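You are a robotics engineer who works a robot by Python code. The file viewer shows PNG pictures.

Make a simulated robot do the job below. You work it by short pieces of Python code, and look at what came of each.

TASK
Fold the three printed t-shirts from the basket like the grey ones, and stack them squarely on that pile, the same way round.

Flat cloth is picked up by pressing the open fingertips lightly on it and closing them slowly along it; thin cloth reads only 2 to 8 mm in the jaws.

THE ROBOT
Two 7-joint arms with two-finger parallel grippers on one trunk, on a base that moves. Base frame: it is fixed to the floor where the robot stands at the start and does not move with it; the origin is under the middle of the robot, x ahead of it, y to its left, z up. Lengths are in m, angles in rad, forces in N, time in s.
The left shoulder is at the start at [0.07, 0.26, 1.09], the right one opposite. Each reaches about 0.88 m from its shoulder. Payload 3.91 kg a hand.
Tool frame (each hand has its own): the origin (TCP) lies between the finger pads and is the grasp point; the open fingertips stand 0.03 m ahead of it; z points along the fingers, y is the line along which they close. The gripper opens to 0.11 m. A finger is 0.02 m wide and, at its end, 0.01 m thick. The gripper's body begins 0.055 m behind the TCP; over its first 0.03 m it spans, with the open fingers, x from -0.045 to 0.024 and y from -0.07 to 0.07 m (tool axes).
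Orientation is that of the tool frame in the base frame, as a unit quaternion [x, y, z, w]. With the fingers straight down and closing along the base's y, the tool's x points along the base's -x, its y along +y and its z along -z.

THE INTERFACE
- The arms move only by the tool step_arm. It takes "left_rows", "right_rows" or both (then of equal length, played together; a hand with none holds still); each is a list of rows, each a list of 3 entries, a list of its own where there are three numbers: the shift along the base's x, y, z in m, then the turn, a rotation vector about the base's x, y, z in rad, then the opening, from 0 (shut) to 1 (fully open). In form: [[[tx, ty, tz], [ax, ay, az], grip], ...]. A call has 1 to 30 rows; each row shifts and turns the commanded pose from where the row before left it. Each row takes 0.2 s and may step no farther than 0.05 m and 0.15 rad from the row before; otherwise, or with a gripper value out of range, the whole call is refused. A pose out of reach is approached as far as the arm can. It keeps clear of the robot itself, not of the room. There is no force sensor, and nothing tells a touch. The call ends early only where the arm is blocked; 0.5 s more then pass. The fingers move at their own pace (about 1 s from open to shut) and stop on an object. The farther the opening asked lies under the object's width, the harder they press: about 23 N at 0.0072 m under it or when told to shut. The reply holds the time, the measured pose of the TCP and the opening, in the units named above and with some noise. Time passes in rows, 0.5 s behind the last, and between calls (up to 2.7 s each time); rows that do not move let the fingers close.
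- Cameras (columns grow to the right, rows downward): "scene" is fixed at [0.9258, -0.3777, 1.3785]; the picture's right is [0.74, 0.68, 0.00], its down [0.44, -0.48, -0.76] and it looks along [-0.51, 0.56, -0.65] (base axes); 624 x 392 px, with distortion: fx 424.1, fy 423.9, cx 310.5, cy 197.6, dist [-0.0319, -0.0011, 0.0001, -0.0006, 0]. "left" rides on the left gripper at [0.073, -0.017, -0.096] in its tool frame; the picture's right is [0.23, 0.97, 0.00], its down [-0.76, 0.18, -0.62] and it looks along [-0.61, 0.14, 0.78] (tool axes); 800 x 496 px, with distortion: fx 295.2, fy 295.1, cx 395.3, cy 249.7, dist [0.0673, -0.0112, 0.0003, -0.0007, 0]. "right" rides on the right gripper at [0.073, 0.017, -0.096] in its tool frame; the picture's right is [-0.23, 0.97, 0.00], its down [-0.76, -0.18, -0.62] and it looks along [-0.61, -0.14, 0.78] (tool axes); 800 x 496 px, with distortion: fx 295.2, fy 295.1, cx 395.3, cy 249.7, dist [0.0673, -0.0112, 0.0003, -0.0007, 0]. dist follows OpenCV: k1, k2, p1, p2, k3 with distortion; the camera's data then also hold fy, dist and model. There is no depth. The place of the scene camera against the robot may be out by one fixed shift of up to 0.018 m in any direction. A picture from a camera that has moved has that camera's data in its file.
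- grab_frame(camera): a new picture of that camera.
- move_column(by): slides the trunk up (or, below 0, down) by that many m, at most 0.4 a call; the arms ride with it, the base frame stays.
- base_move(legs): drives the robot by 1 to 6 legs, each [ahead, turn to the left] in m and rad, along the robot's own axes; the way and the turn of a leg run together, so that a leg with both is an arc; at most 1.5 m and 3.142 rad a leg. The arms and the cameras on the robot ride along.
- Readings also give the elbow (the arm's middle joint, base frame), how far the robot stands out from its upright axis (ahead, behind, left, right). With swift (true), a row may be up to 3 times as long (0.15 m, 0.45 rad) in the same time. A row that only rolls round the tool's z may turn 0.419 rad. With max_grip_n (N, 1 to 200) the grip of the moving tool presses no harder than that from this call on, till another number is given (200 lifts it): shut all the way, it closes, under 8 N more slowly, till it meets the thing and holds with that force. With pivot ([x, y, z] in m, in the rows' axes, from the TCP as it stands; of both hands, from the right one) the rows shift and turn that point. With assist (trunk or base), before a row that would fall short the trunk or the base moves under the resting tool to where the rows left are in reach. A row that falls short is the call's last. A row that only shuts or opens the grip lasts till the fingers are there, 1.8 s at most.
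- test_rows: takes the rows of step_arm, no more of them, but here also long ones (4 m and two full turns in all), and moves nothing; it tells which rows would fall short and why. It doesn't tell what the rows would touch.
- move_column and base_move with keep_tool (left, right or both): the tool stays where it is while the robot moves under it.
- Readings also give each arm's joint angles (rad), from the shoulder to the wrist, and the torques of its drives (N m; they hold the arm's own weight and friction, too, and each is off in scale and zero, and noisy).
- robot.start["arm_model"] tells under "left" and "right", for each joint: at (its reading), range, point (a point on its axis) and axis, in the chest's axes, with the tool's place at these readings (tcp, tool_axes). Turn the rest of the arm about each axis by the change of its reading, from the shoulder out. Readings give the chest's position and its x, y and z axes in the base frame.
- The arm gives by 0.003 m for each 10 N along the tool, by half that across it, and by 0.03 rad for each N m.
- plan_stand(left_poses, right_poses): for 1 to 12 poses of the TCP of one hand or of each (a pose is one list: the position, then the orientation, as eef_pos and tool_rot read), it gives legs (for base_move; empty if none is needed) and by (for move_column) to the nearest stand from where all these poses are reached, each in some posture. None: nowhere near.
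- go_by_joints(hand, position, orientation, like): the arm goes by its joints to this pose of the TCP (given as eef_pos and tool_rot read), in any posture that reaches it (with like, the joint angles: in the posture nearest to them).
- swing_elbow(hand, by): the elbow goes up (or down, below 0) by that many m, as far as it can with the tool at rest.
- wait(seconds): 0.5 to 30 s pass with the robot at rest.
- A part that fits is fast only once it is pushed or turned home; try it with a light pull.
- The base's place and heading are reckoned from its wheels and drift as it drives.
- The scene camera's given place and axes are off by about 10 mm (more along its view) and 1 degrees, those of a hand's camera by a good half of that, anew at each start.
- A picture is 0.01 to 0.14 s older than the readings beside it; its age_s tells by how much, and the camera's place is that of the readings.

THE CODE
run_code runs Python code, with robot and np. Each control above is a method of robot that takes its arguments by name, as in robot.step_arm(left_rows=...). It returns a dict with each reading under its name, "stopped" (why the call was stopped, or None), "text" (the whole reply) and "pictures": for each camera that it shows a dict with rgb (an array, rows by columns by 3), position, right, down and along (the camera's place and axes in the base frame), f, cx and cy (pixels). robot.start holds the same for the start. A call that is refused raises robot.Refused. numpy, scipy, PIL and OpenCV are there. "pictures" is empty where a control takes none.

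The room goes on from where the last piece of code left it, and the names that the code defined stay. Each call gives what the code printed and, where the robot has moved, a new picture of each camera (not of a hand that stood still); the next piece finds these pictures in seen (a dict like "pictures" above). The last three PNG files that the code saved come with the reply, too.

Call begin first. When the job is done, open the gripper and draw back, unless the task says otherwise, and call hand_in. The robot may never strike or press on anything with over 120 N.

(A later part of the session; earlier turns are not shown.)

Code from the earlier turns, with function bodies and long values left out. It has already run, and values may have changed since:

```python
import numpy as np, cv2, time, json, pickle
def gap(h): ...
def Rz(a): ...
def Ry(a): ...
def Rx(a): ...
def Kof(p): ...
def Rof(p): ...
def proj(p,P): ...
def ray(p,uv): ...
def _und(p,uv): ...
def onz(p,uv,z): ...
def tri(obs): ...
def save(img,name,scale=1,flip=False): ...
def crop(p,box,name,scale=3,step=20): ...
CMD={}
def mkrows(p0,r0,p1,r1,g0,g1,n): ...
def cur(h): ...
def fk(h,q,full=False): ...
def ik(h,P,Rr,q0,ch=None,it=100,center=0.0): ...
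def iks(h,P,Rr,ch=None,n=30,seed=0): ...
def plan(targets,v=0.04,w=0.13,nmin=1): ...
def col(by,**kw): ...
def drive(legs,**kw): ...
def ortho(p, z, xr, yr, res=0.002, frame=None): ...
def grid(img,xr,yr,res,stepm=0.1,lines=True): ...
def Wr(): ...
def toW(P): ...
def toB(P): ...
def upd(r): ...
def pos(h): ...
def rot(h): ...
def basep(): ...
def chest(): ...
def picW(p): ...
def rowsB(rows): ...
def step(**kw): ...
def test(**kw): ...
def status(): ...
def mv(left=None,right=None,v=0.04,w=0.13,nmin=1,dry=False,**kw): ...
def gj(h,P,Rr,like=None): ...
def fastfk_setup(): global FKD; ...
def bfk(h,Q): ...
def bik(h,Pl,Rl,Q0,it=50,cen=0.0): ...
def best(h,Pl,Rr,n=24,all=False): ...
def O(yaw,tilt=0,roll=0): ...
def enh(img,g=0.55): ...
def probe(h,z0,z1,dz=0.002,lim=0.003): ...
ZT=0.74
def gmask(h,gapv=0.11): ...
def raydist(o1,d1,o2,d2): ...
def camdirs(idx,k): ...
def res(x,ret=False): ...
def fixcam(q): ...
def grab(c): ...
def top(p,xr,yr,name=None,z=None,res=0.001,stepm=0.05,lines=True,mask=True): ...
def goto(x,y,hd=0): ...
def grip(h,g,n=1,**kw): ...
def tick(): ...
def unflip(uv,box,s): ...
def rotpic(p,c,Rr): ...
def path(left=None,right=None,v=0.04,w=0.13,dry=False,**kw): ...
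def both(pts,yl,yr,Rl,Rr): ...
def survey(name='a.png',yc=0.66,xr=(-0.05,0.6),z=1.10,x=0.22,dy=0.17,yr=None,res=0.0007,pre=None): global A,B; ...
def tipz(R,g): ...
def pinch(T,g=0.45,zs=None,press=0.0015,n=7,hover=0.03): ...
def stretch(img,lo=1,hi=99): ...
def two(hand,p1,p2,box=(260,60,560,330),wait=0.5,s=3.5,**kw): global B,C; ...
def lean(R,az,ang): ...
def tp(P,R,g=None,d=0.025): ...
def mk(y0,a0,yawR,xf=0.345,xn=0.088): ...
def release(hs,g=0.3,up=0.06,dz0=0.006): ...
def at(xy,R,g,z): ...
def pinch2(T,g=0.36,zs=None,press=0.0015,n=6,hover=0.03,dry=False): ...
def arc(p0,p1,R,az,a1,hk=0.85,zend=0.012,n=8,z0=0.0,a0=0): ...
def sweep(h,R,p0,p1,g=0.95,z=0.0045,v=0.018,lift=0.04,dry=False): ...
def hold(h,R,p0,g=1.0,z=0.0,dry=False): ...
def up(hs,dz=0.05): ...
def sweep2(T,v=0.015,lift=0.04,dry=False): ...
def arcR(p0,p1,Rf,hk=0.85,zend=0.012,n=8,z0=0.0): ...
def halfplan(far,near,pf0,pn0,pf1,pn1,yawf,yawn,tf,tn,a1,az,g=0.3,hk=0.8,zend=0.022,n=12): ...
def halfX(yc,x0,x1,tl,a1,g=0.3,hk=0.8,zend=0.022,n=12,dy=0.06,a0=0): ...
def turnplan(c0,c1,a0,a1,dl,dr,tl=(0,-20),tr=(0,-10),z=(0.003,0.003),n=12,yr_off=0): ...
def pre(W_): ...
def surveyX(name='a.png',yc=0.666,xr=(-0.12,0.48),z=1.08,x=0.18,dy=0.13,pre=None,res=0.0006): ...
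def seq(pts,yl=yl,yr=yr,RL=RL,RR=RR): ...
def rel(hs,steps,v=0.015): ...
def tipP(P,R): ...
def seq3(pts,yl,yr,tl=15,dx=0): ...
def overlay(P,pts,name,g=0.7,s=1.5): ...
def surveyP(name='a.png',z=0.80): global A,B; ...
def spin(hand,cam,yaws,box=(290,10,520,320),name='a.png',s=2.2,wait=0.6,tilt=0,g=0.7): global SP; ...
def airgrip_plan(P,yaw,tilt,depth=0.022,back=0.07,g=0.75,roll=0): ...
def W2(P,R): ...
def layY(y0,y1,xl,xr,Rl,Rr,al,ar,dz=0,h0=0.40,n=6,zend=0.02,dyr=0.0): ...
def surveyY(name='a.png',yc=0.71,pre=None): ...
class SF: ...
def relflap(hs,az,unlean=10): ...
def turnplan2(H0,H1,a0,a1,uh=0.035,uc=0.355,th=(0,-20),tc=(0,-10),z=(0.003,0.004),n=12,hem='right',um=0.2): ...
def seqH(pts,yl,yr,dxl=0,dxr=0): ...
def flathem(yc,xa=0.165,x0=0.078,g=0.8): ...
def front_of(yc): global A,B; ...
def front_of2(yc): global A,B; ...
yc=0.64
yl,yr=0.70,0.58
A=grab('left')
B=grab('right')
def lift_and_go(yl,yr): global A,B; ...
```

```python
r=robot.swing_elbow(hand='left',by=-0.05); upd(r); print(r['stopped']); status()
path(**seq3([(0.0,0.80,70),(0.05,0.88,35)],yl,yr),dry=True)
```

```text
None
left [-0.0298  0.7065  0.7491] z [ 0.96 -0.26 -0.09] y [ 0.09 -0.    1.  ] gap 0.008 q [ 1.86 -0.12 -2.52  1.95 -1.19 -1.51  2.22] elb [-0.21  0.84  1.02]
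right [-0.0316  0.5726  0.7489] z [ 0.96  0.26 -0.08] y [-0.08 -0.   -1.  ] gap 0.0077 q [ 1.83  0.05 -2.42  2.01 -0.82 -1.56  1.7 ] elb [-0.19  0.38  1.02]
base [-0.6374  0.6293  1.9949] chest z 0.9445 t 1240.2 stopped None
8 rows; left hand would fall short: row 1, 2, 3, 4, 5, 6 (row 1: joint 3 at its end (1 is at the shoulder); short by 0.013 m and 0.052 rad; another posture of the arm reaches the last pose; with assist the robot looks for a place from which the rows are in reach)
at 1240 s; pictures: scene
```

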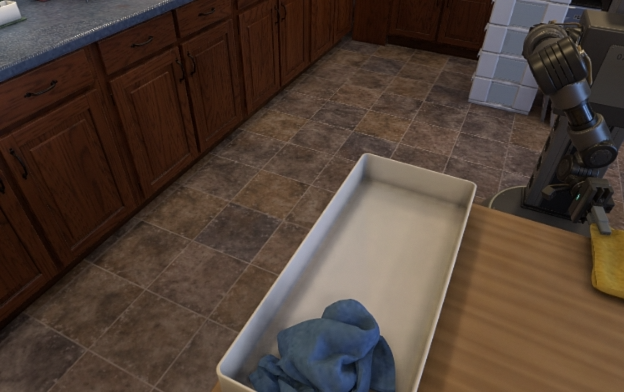

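```python
def two_y(pts):
    out={'left':[],'right':[]}
    for x,z,a,dy,tl in pts:
        s=seq3([(x,z,a)],yl+dy,yr+dy,tl=tl); out['left']+=s['left']; out['right']+=s['right']
    return out
for nm,pts in [('a',[(-0.005,0.80,85,0,15),(-0.02,0.86,65,0,15),(0.0,0.90,35,0,15)]),
               ('b',[(-0.005,0.80,85,0.02,15),(-0.02,0.86,65,0.04,15),(0.0,0.90,35,0.04,15)]),
               ('c',[(-0.005,0.79,85,0.0,22),(-0.02,0.86,65,0.0,25),(0.0,0.90,35,0.0,20)]),
               ('d',[(-0.02,0.78,85,0.0,15),(-0.07,0.84,80,0.0,15),(-0.07,0.88,50,0.0,15),(-0.03,0.90,30,0.0,15)]),
               ('e',[(0.01,0.78,85,0.0,15),(0.05,0.84,80,0.0,15),(0.07,0.88,50,0.0,15),(0.05,0.90,30,0.0,15)])]:
    print(nm,end=' '); path(**two_y(pts),dry=True)
```

```text
a 10 rows; every row is in reach
b 10 rows; left hand would fall short: row 3, 4, 5, 6, 7, 8, 9 (row 3: joint 3, 5 at its end (1 is at the shoulder); short by 0.02 m and 0.105 rad; another posture of the arm reaches the last pose; with assist the robot looks for a place from which the rows are in reach)
right hand would fall short: row 6, 9, 10 (row 6: the arm would meet the robot's body; short by 0.005 m and 0.035 rad; another posture of the arm reaches the last pose; with assist the robot looks for a place from which the rows are in reach)
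c 10 rows; left hand would fall short: row 1, 2, 3, 4, 5, 6, 7, 8, 9, 10 (row 1: joint 3, 5 at its end (1 is at the shoulder); short by 0.007 m and 0.017 rad; another posture of the arm reaches the last pose; with assist the robot looks for a place from which the rows are in reach)
right hand would fall short: row 3, 4, 5, 6, 7, 8, 9, 10 (row 3: joint 3, 5 at its end (1 is at the shoulder); short by 0.024 m and 0.105 rad; another posture of the arm reaches the last pose; with assist the robot looks for a place from which the rows are in reach)
d 11 rows; left hand would fall short: row 8, 9, 10, 11 (row 8: joint 6 at its end (1 is at the shoulder); short by 0.01 m and 0.087 rad; another posture of the arm reaches the last pose; with assist the robot looks for a place from which the rows are in reach)
right hand would fall short: row 8, 9, 10, 11 (row 8: joint 6 at its end (1 is at the shoulder); short by 0.011 m and 0.105 rad; another posture of the arm reaches the last pose; with assist the robot looks for a place from which the rows are in reach)
e 11 rows; left hand would fall short: row 1, 2, 3, 4, 5, 6, 7 (row 1: joint 3 at its end (1 is at the shoulder); short by 0.011 m and 0.0 rad; another posture of the arm reaches the last pose; with assist the robot looks for a place from which the rows are in reach)
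at 1240 s; pictures: scene
```

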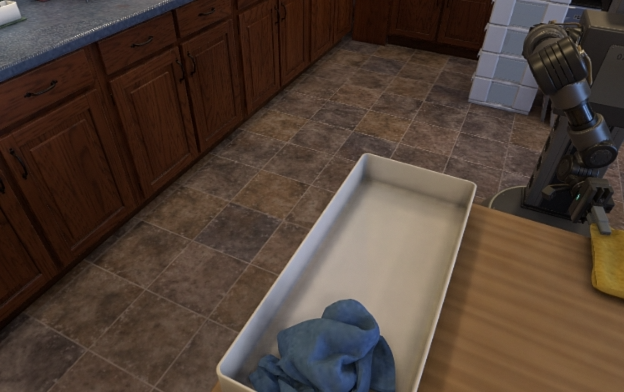

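```python
ok=path(**two_y([(-0.005,0.80,85,0,15),(-0.02,0.86,65,0,15),(0.0,0.90,35,0,15)]),v=0.025,w=0.1)
print(ok)
if ok:
    col(1.107-chest()[0][2]); CMD.clear()
    S=seq3([(-0.05,1.06,15),(-0.14,1.07,0)],yl,yr)
    if path(**S,dry=True): path(**S,v=0.025)
status(); tick()
```

```text
True
6 rows; every row is in reach
left [-0.1402  0.7066  1.0986] z [ 0.   -0.26 -0.97] y [ 1. -0.  0.] gap 0.0078 q [ 2.35  0.28 -1.96  1.7  -0.98  0.75  1.56] elb [-0.31  0.97  1.36]
right [-0.1421  0.5723  1.099 ] z [ 0.01  0.26 -0.97] y [-1.  0. -0.] gap 0.0074 q [ 2.22  0.33 -1.71  1.71 -1.25  0.64  1.56] elb [-0.26  0.29  1.33]
base [-0.6374  0.6293  1.9949] chest z 1.1059 t 1248.6 stopped None
wall 182 sim 9.7 04:38
at 1249 s; pictures: scene, right, left
```

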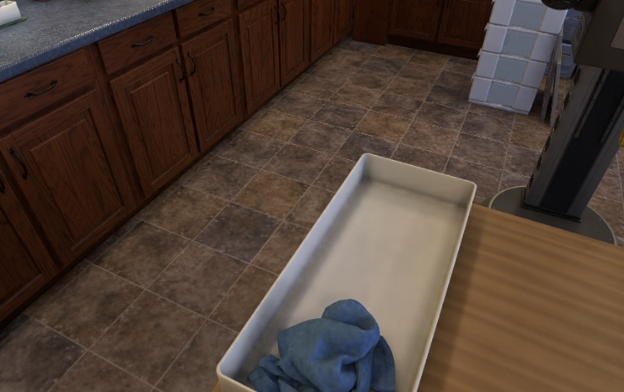

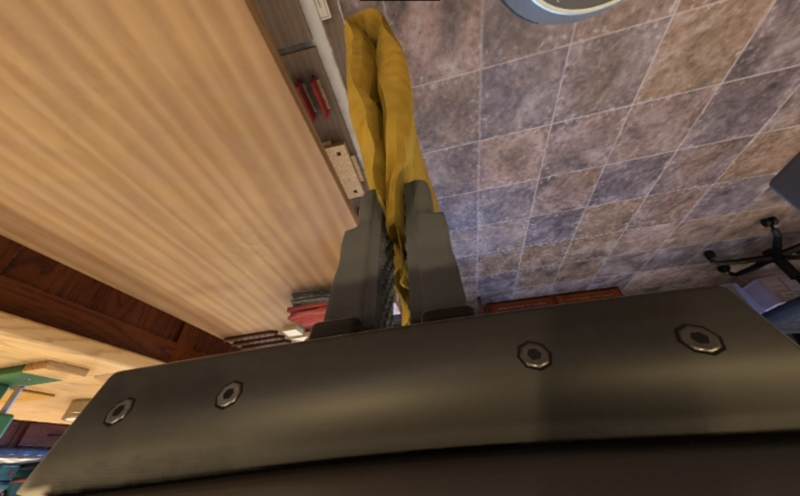

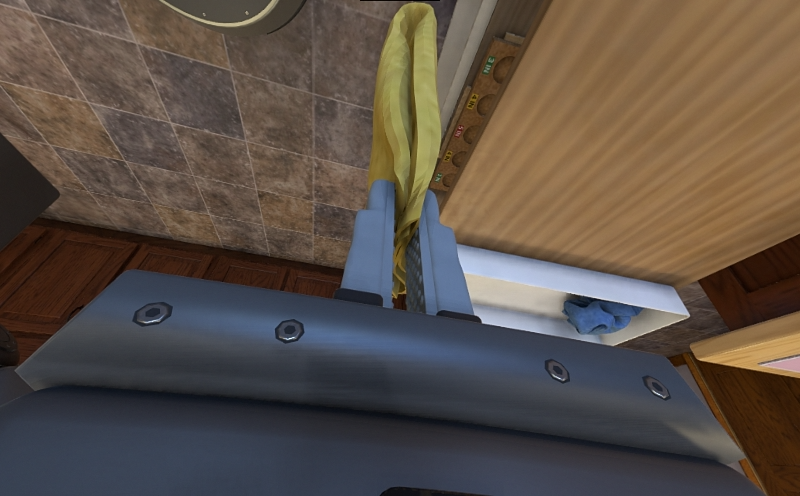

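```python
b=basep()
drive([[0,np.radians(-90-b[2])],[-(1.256-b[1]),0],[0,np.radians(90)]])
b=basep(); print(b); drive([[-0.45-b[0],0]])
b=basep(); path(**seq3([(0.0,1.07,0)],1.25+0.06,1.25-0.06),v=0.025)
A=grab('left');B=grab('right')
top(A,(-0.05,0.4),(1.05,1.45),'a.png',z=0.80,res=0.0005);top(B,(-0.05,0.4),(1.05,1.45),'b.png',z=0.80,res=0.0005)
status(); tick()
```

```text
[-0.6576  1.2497  1.7084]
left [-0.0016  1.3167  1.1004] z [-0.   -0.26 -0.97] y [ 1. -0. -0.] gap 0.0076 q [ 2.38  0.3  -1.88  1.86 -0.95  0.7   1.74] elb [-0.13  1.61  1.37]
right [0.0014 1.1814 1.0987] z [-0.    0.25 -0.97] y [-1.  0.  0.] gap 0.0073 q [ 2.26  0.41 -1.68  1.92 -1.2   0.64  1.71] elb [-0.09  0.88  1.33]
base [-0.4492  1.2577  1.7084] chest z 1.1071 t 1266.3 stopped None
wall 172 sim 17.7 04:41
at 1267 s; pictures: scene, right, left, a.png, b.png
```

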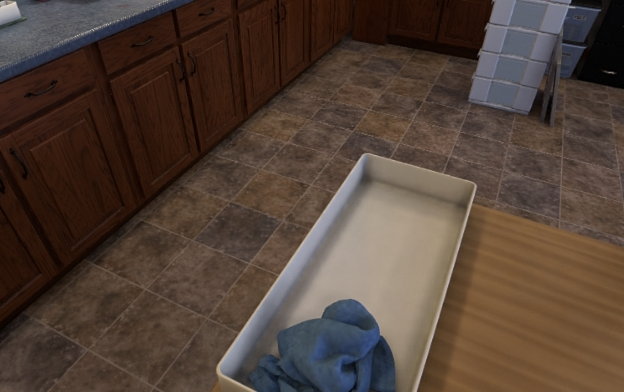

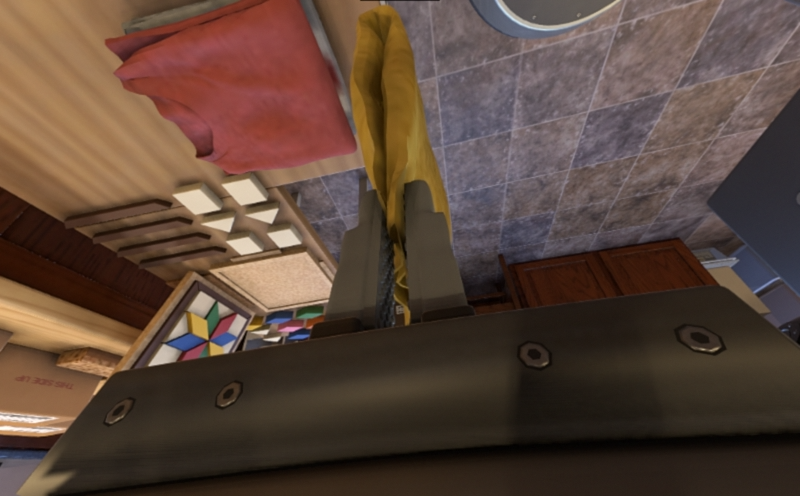

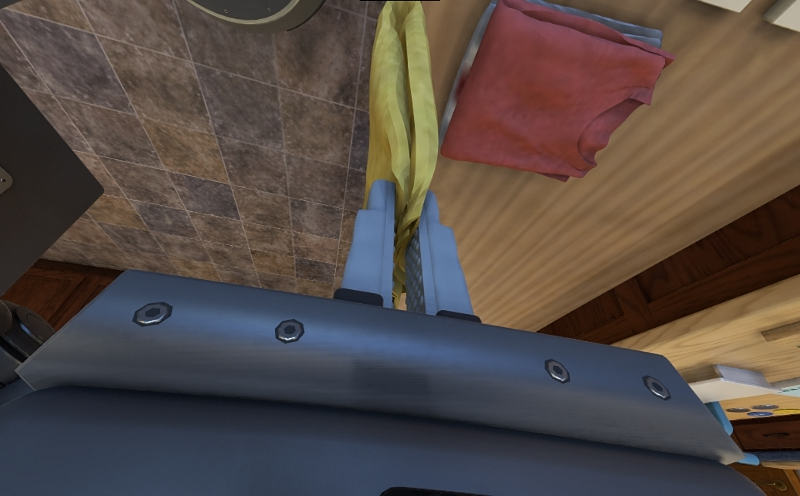

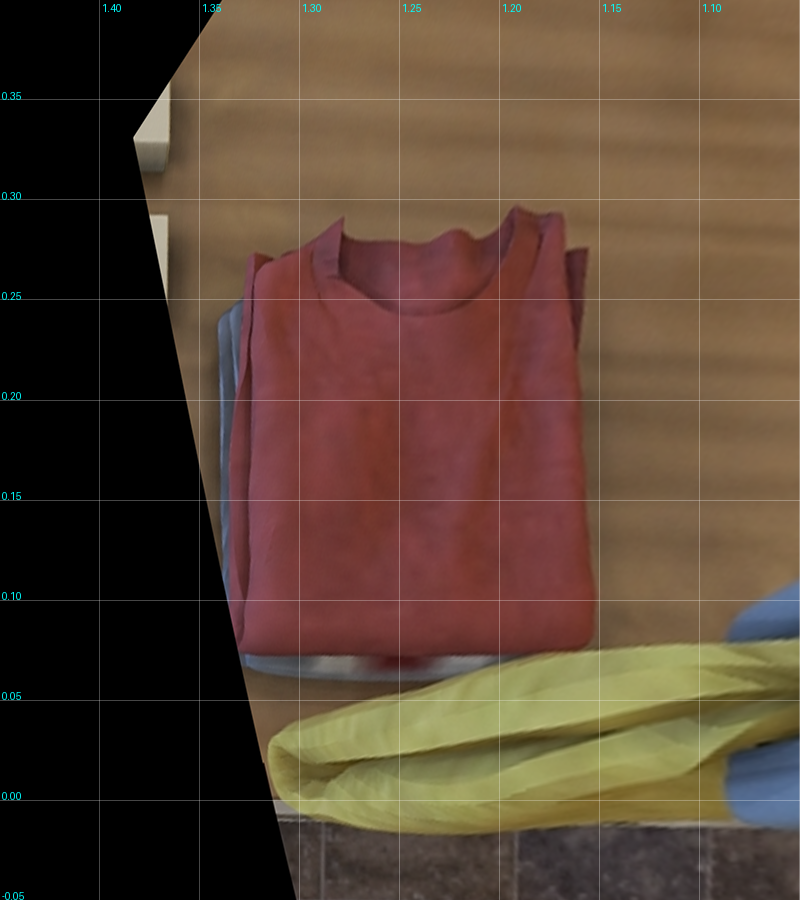

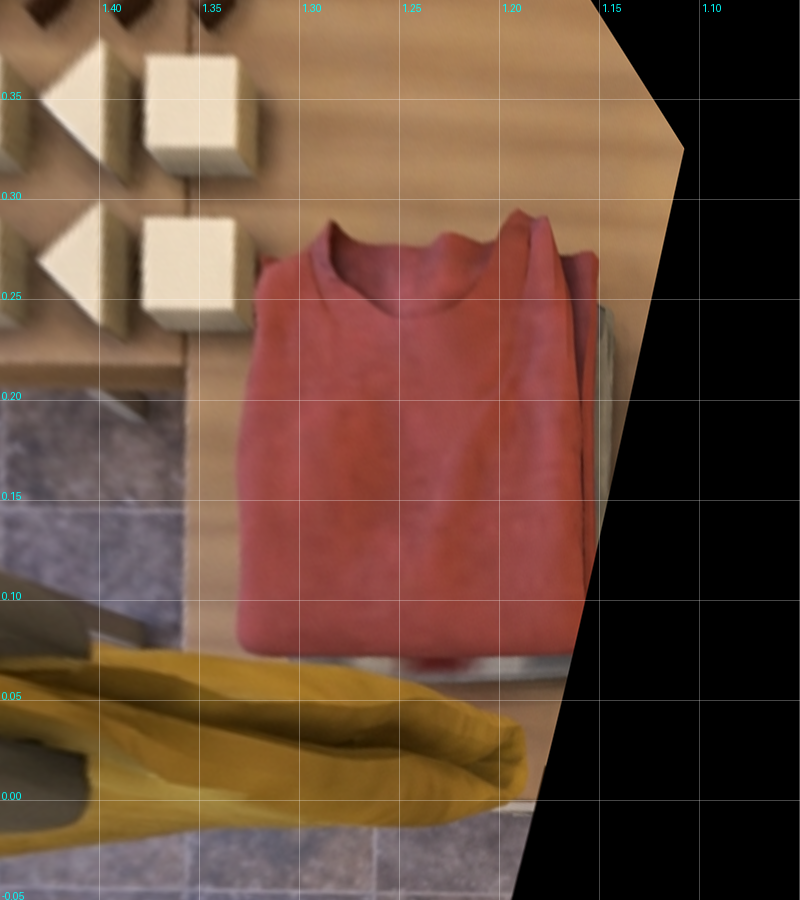

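```python
path(**seq3([(-0.04,1.07,0)],1.241+0.06-0.003,1.241-0.06-0.003),v=0.025)
b=basep(); drive([[-0.326-b[0],0]]); print(basep())
yl,yr=1.241+0.06,1.241-0.06
LAY=[(0.088,1.02,-3),(0.090,0.982,-6),(0.122,0.962,-15),(0.165,0.932,-22),(0.202,0.892,-25),(0.226,0.852,-25),(0.234,0.823,-25)]
REL=[(0.239,0.823,-25,0.22),(0.267,0.832,-15,0.22),(0.297,0.857,-5,0.22),(0.29,0.93,0,0.22)]
if path(**seq3(LAY+REL,yl,yr),dry=True): path(**seq3(LAY[:4],yl,yr),v=0.018)
A=grab('left');B=grab('right')
top([A,B],(-0.05,0.45),(1.0,1.5),'a.png',z=0.805,res=0.0005)
status(); tick()
```

```text
[-0.329   1.2606  1.5365]
19 rows; every row is in reach
left [0.1764 1.3082 0.9595] z [-0.36 -0.26 -0.89] y [ 0.93  0.   -0.38] gap 0.0076 q [ 2.03  0.13 -2.08  1.47 -0.92  0.92  1.52] elb [0.08 1.55 1.26]
right [0.1743 1.1738 0.9586] z [-0.36  0.26 -0.89] y [-0.93  0.    0.38] gap 0.0073 q [ 1.96  0.32 -1.91  1.57 -1.17  0.8   1.41] elb [0.1  0.92 1.23]
base [-0.3291  1.2606  1.5365] chest z 1.1046 t 1274.3 stopped None
wall 158 sim 8.0 04:43
at 1275 s; pictures: scene, right, left, a.png
```

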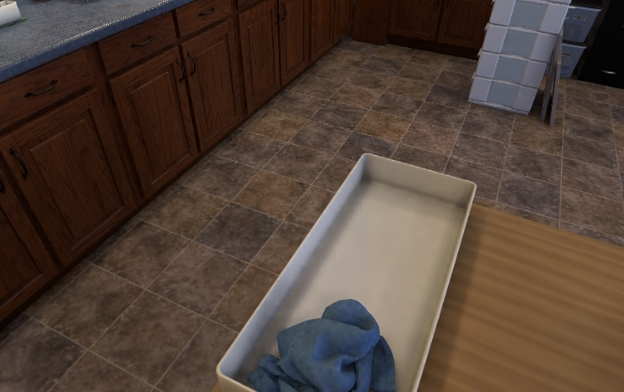

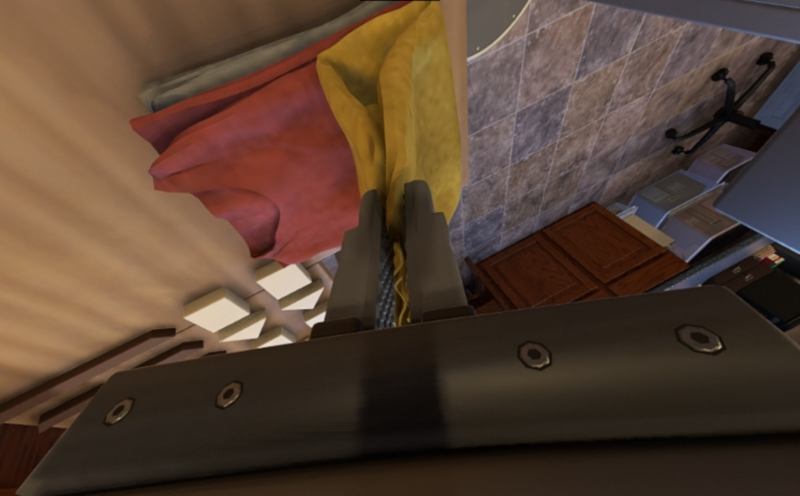

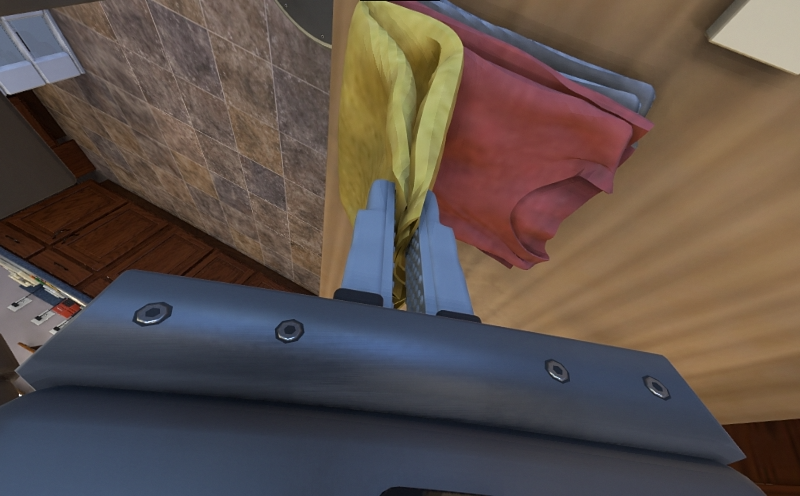

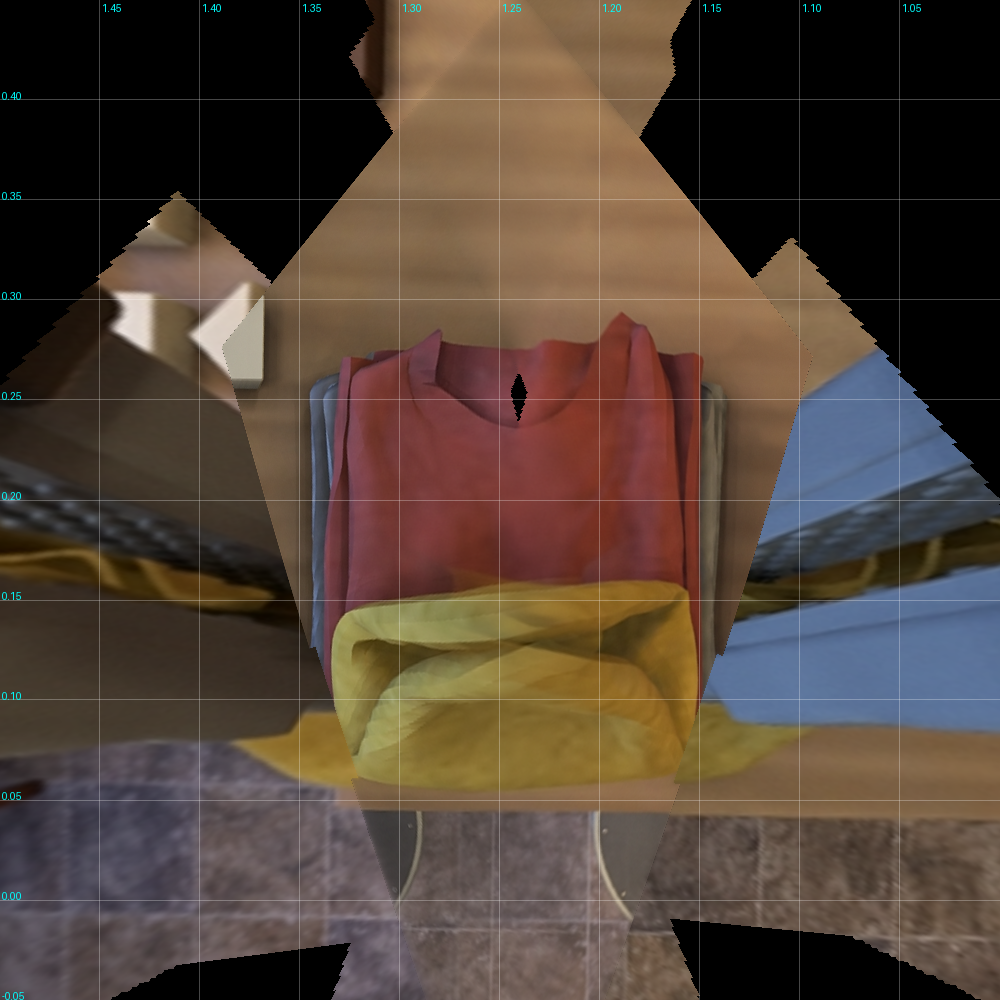

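```python
path(**seq3(LAY[4:],yl,yr),v=0.012)
path(**seq3([REL[0],REL[0]]+REL[1:],yl,yr),v=0.014)
def surveyP(name='a.png',z=0.80,yc=1.243,h=1.08):
    global A,B
    path(left=[([0.17,yc+0.12,h],O(-100,-8),1.0)],right=[([0.17,yc-0.12,h],O(100,-8),1.0)],v=0.048,w=0.145)
    A=grab('left');B=grab('right'); top([A,B],(-0.02,0.38),(1.05,1.45),name,res=0.0004,z=z)
surveyP(z=0.825)
status(); tick()
```

```text
left [0.1714 1.3627 1.0801] z [ 0.03  0.13 -0.99] y [ 0.98 -0.18  0.  ] gap 0.1098 q [ 2.45  0.03 -2.17  1.63 -1.14  0.81  1.26] elb [-0.01  1.51  1.39]
right [0.168  1.1238 1.0797] z [ 0.03 -0.14 -0.99] y [-0.99 -0.17 -0.  ] gap 0.11 q [ 2.43  0.19 -2.11  1.75 -1.25  0.73  1.25] elb [0.01 0.96 1.38]
base [-0.3293  1.2605  1.5365] chest z 1.1059 t 1282.6 stopped None
wall 204 sim 8.3 04:47
at 1283 s; pictures: scene, right, left, a.png
```

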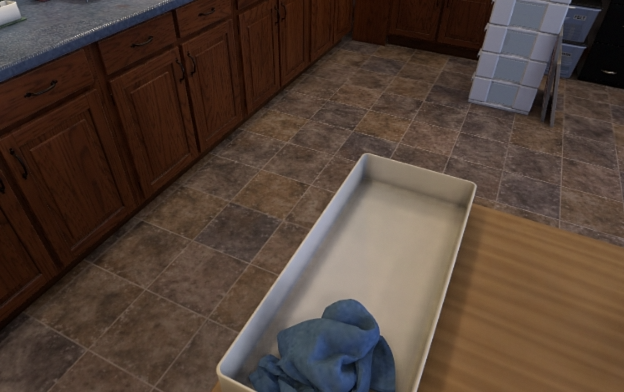

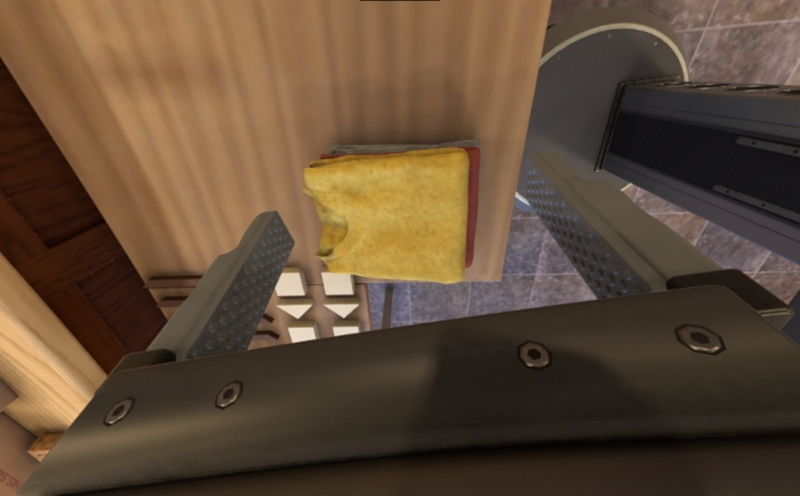

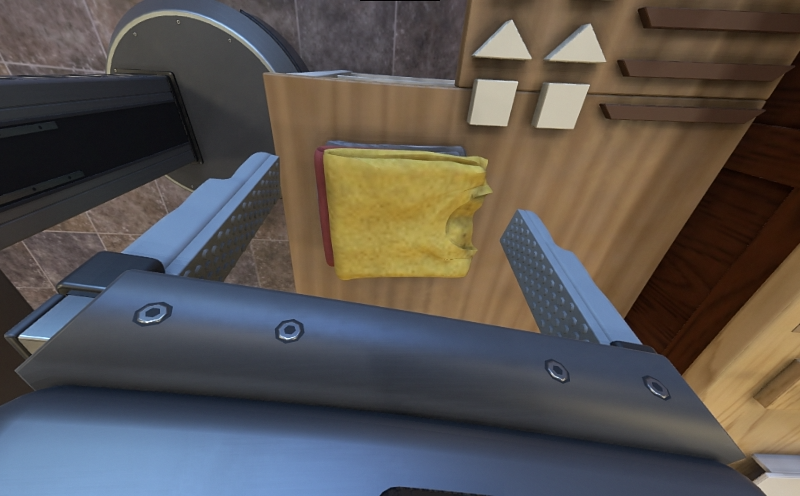

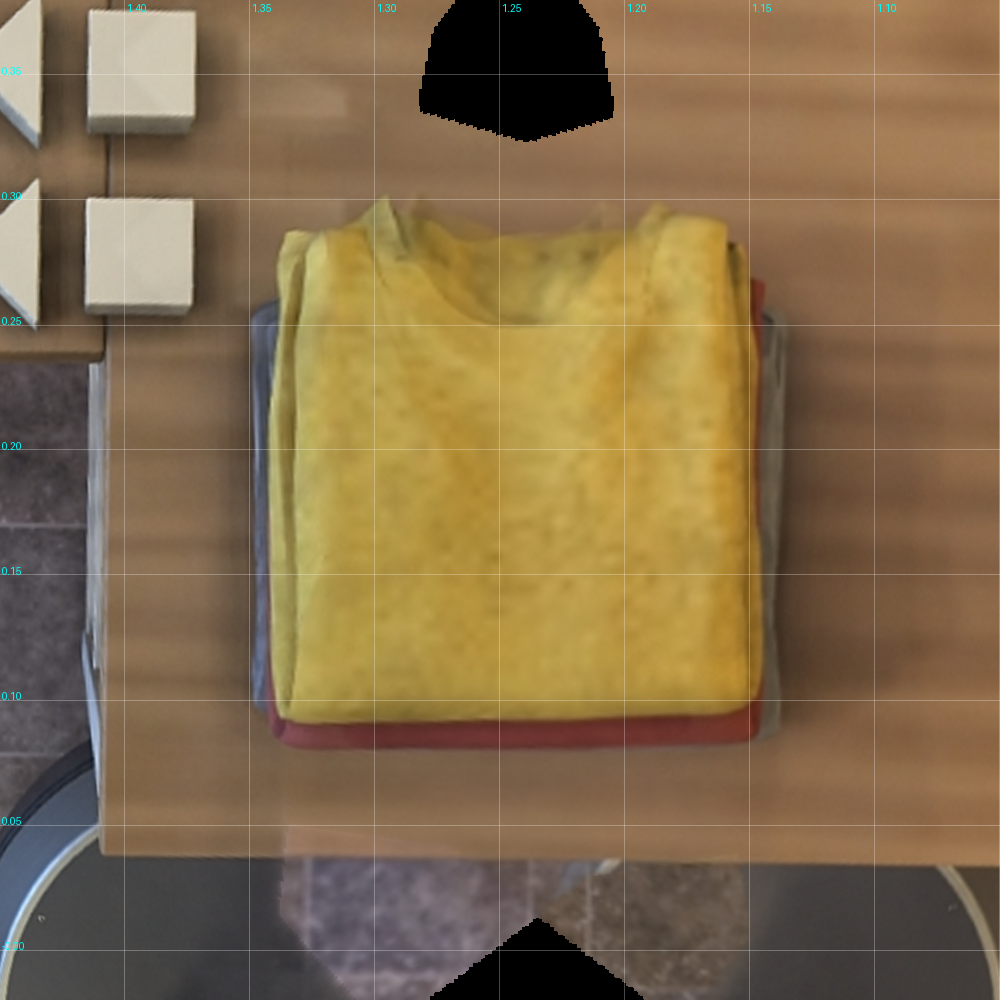

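```python
path(right=[([0.17,1.05,0.87],O(98,42),1.0)],left=[([0.03,1.35,1.02],O(-120,0),1.0)],v=0.048,w=0.145)
B=grab('right'); A=grab('left')
def side(P,y,xr=(0.0,0.35),zr=(0.72,0.88),name='a.png',res=0.0003):
    xs=np.arange(xr[0],xr[1],res); zs=np.arange(zr[1],zr[0],-res)
    pts=np.stack([np.tile(xs,(len(zs),1)),np.full((len(zs),len(xs)),y),np.tile(zs[:,None],(1,len(xs)))],-1).reshape(-1,3)
    uv=np.array(proj(P,pts)).reshape(len(zs),len(xs),2).astype(np.float32)
    im=cv2.remap(enh(P['rgb'],0.7),uv[...,0],uv[...,1],cv2.INTER_CUBIC); im=np.ascontiguousarray(im)
    for x in np.arange(np.ceil(xr[0]/0.02)*0.02,xr[1],0.02):
        u=int((x-xr[0])/res); cv2.line(im,(u,0),(u,12),(0,255,255),1); cv2.line(im,(u,im.shape[0]-12),(u,im.shape[0]),(0,255,255),1); cv2.putText(im,'%.2f'%x,(u+2,24),0,0.4,(0,255,255),1)
    for z in np.arange(np.ceil(zr[0]/0.02)*0.02,zr[1],0.02):
        v=int((zr[1]-z)/res); cv2.line(im,(0,v),(12,v),(0,255,255),1); cv2.putText(im,'%.2f'%z,(14,v+4),0,0.4,(0,255,255),1)
    save(im,name)
side(B,1.157)
status(); tick()
```

```text
left [0.029  1.3497 1.0204] z [-0. -0. -1.] y [ 0.87 -0.5   0.  ] gap 0.1098 q [ 2.41  0.22 -1.91  2.24 -0.93  0.55  1.52] elb [-0.01  1.58  1.38]
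right [0.1698 1.0518 0.8692] z [-0.09  0.66 -0.74] y [-0.99 -0.14  0.  ] gap 0.11 q [ 1.83  0.9  -2.1   1.88 -0.6   0.51  1.02] elb [0.01 0.73 1.15]
base [-0.3291  1.2606  1.5365] chest z 1.1049 t 1284.5 stopped None
wall 27 sim 1.9 04:47
at 1285 s; pictures: scene, right, left, a.png
```

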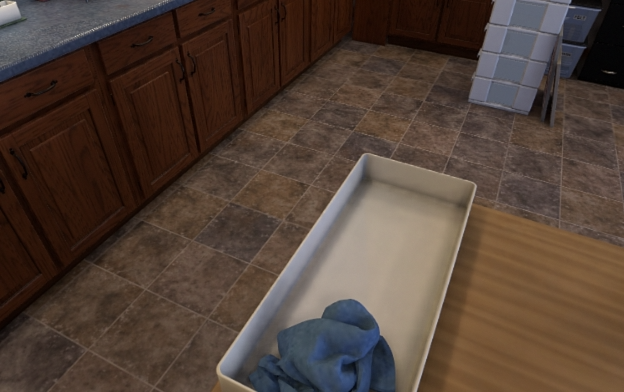

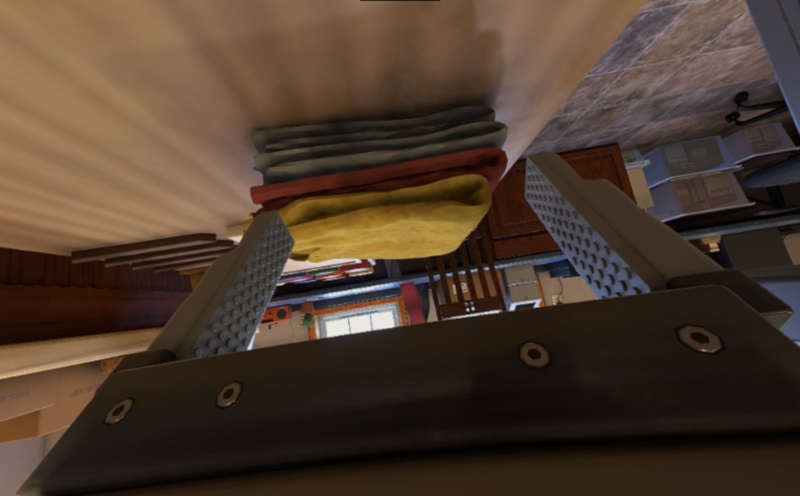

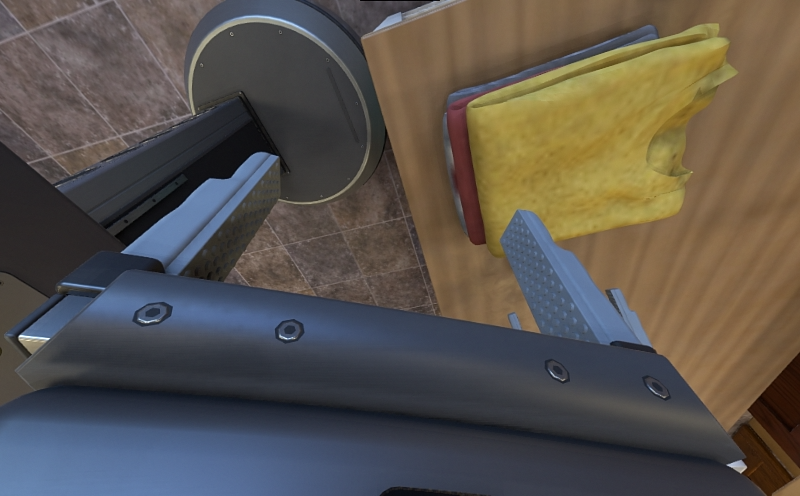

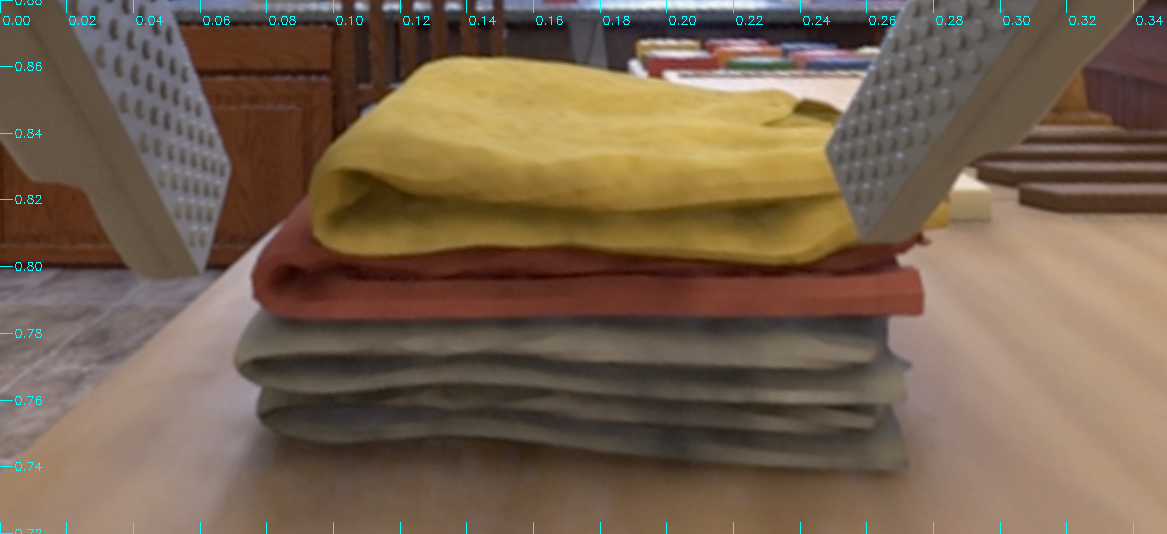

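```python
Rl=O(-180,0)
path(right=[([0.15,1.0,0.95],O(98,30),1.0)],left=[([0.13,1.30,0.98],O(-160,0),1.0)],v=0.048,w=0.145)
hold('left',Rl,(0.165,1.243),g=0.95,z=0.805-ZT)
print(pos('left')-cur('left')[0])
path(left=[(cur('left')[0]+[-0.011,0,0],None)],v=0.003)
path(left=[(cur('left')[0]+[0,0,0.04],None),(cur('left')[0]+[0,0,0.12],None)],v=[0.012,0.04])
path(right=[([0.17,1.05,0.89],O(98,40),0.0)],left=[([0.05,1.35,1.04],O(-120,0),1.0)],v=0.048,w=0.145)
path(right=[([0.17,1.03,0.87],O(98,42),1.0)])
B=grab('right'); A=grab('left'); side(B,1.157)
status(); tick()
```

```text
[0.0014 0.0004 0.0018]
left [0.0501 1.3493 1.04  ] z [-0.  0. -1.] y [ 0.87 -0.5  -0.  ] gap 0.11 q [ 2.3   0.24 -1.75  2.14 -1.17  0.6   1.41] elb [0.01 1.59 1.35]
right [0.1688 1.0289 0.8695] z [-0.09  0.66 -0.74] y [-0.99 -0.14  0.  ] gap 0.1094 q [ 1.84  0.93 -2.12  1.86 -0.62  0.54  0.97] elb [-0.    0.72  1.16]
base [-0.3291  1.2606  1.5365] chest z 1.1068 t 1294.2 stopped None
wall 119 sim 9.7 04:49
at 1294 s; pictures: scene, right, left, a.png
```

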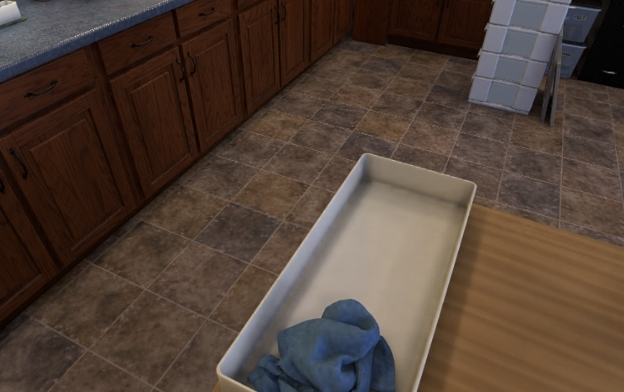

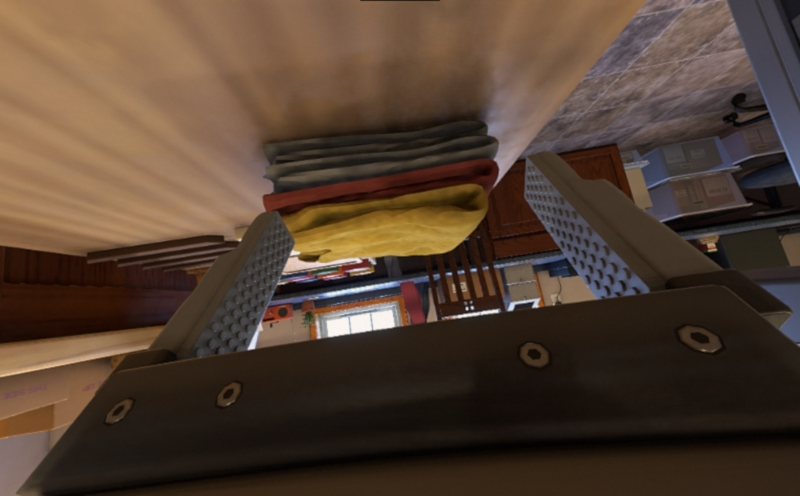

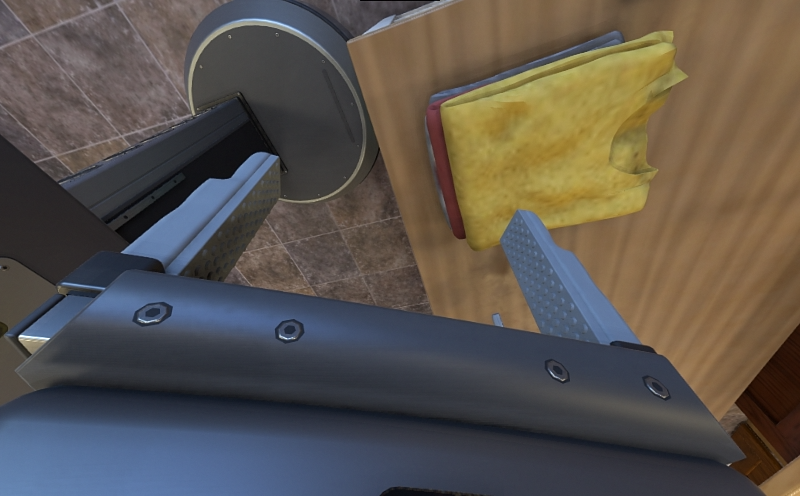

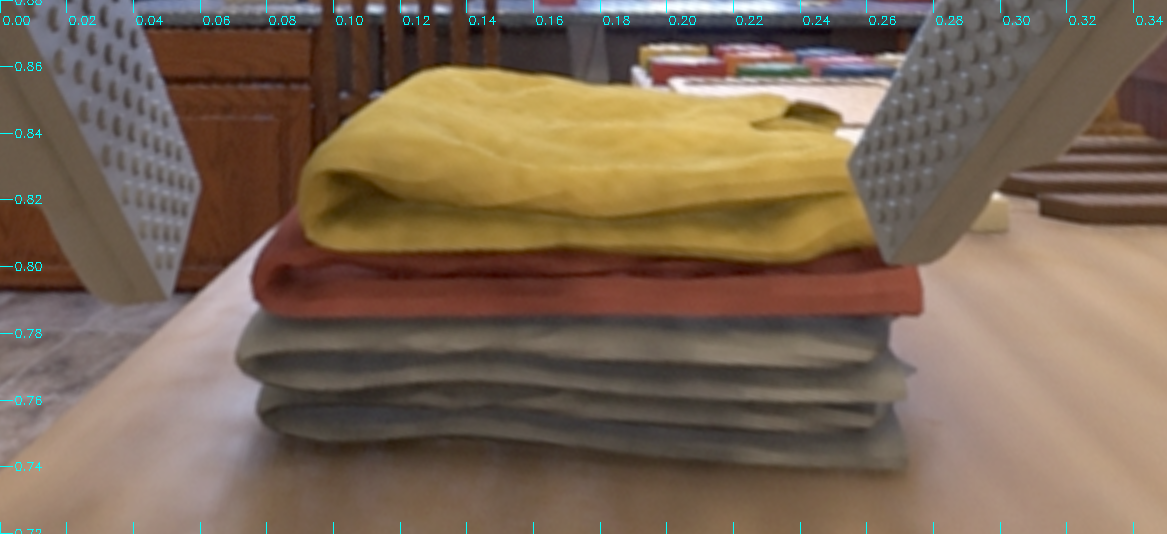

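```python
surveyP(z=0.828)
path(left=[([0.1,1.40,1.08],O(-100,0),1.0)],right=[([0.1,1.08,1.08],O(100,0),1.0)],v=0.048,w=0.145)
drive([[-0.03,0]])
b=basep(); drive([[0,np.radians(-90-b[2])],[b[1]-0.42,0],[0,np.radians(90)]])
b=basep(); print(b)
A=grab('left');B=grab('right')
top([A,B],(-0.1,0.7),(-0.1,0.9),'b.png',res=0.001)
status(); tick()
```

```text
[-0.3458  0.4205 -0.2397]
left [0.0853 0.5497 1.0792] z [-0.  0. -1.] y [ 0.98 -0.2  -0.  ] gap 0.11 q [ 2.44  0.32 -1.94  1.99 -1.16  0.72  1.46] elb [-0.03  0.77  1.38]
right [0.0746 0.2298 1.0793] z [ 0.  0. -1.] y [-0.99 -0.14 -0.  ] gap 0.1094 q [ 2.48  0.48 -1.98  2.09 -1.2   0.7   1.44] elb [-0.05  0.01  1.37]
base [-0.3458  0.4205 -0.2397] chest z 1.1061 t 1312.1 stopped None
wall 38 sim 17.9 04:50
at 1312 s; pictures: scene, right, left, a.png, b.png
```

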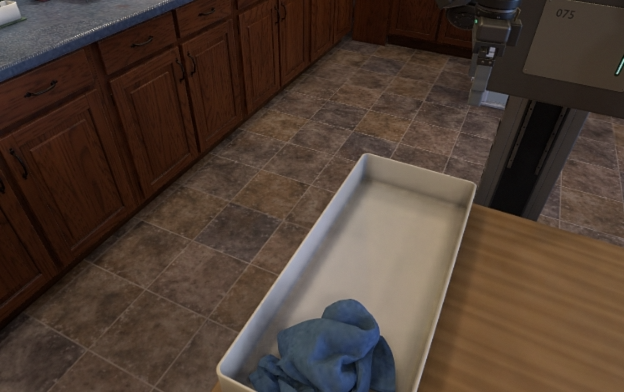

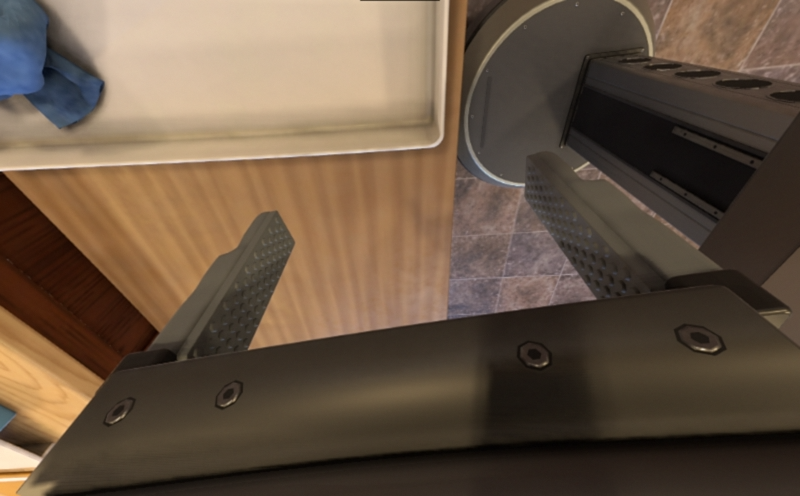

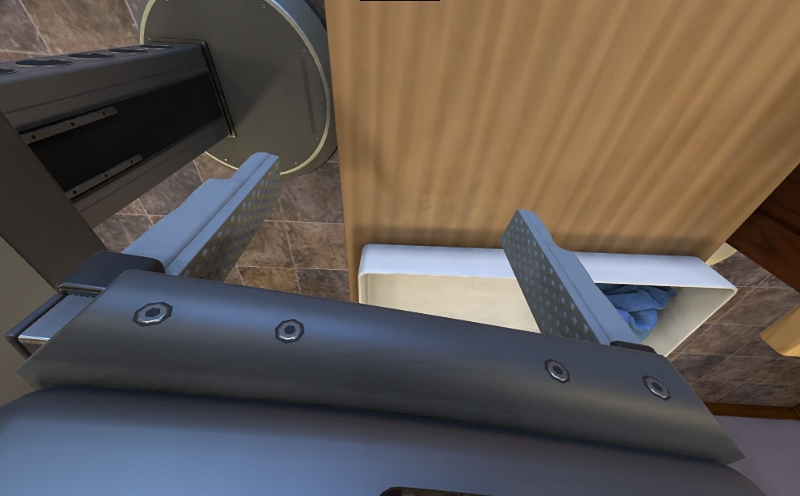

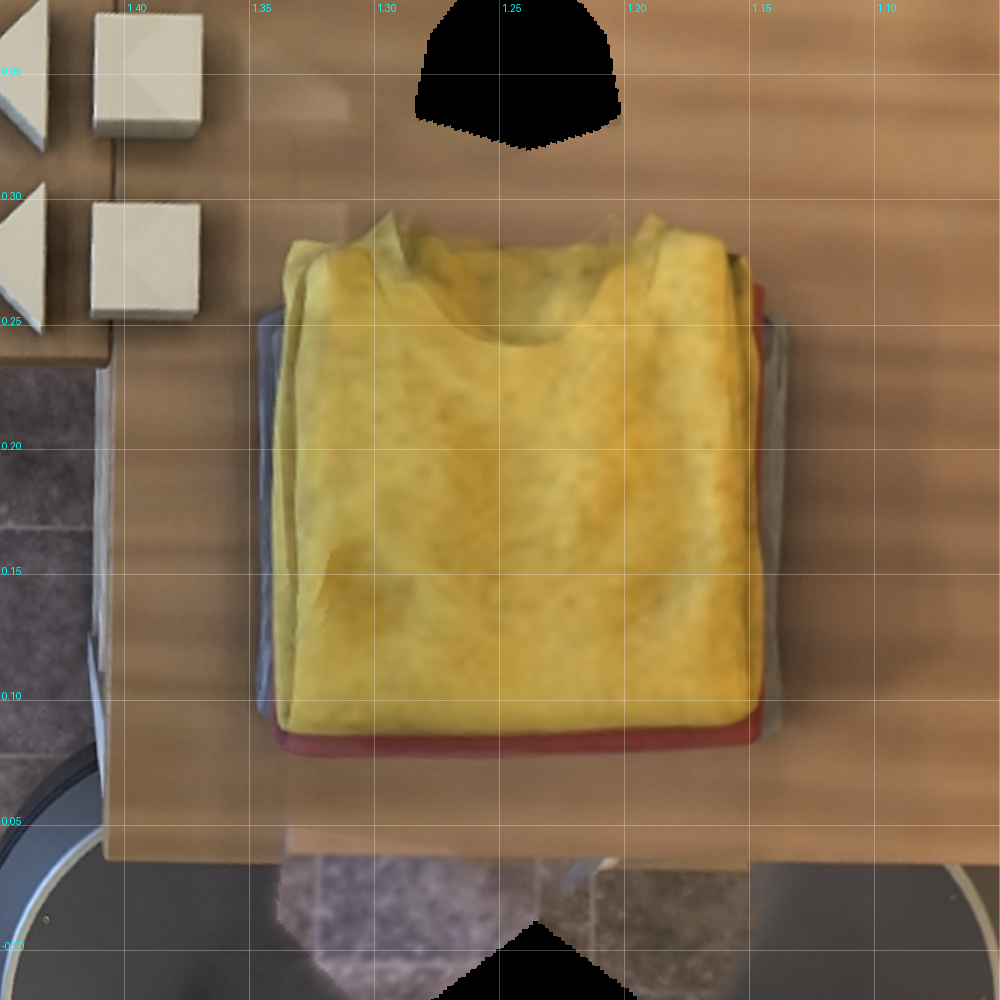

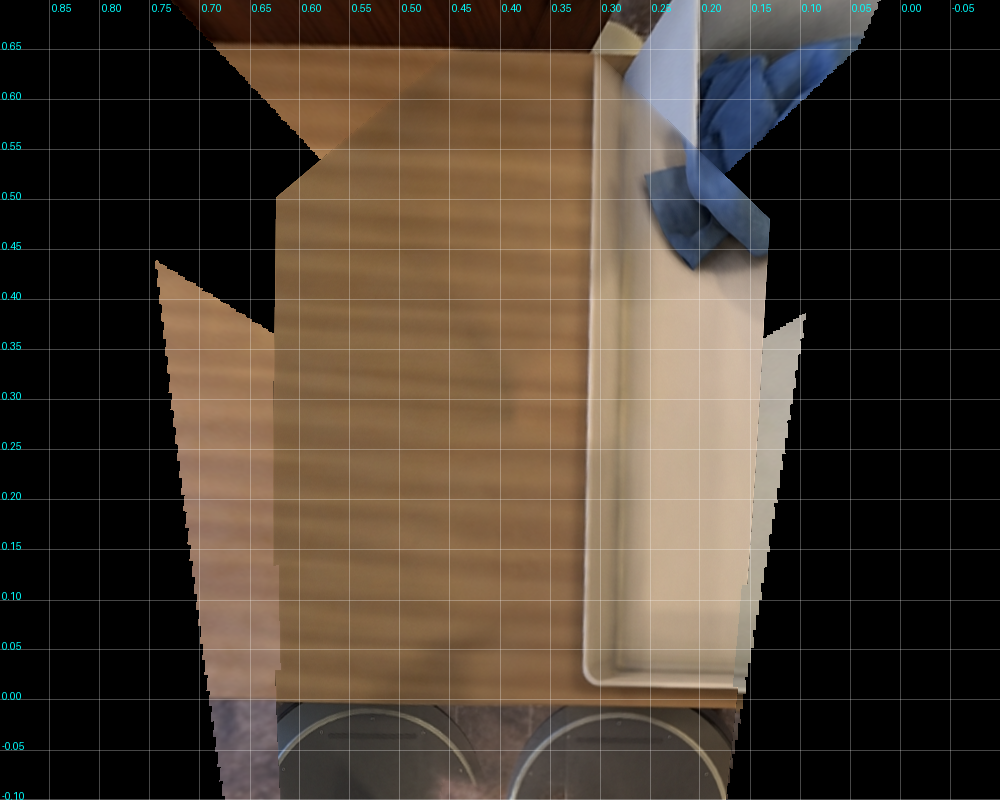

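```python
drive([[0.012,0]])
two('right',([0.42,0.20,0.93],O(185,-30),1.0),([0.38,0.22,0.90],O(150,-30),1.0),box=(250,0,600,280),s=3,v=0.048,w=0.145)
top(B,(0.36,0.62),(0.05,0.32),'c.png',z=0.752,res=0.0003)
status(); tick()
```

```text
left [0.0983 0.5493 1.0805] z [-0.  0. -1.] y [ 0.98 -0.2  -0.  ] gap 0.11 q [ 2.44  0.32 -1.94  1.99 -1.16  0.72  1.46] elb [-0.02  0.77  1.38]
right [0.381  0.222  0.8989] z [ 0.44 -0.25 -0.86] y [-0.5  -0.87 -0.01] gap 0.1094 q [ 1.85  0.15 -2.12  1.17 -1.2  -0.08 -0.01] elb [0.1  0.13 1.19]
base [-0.333   0.4218 -0.1824] chest z 1.1053 t 1319.0 stopped None
wall 25 sim 6.9 04:50
at 1319 s; pictures: scene, right, left, a.png, b.png, c.png
```

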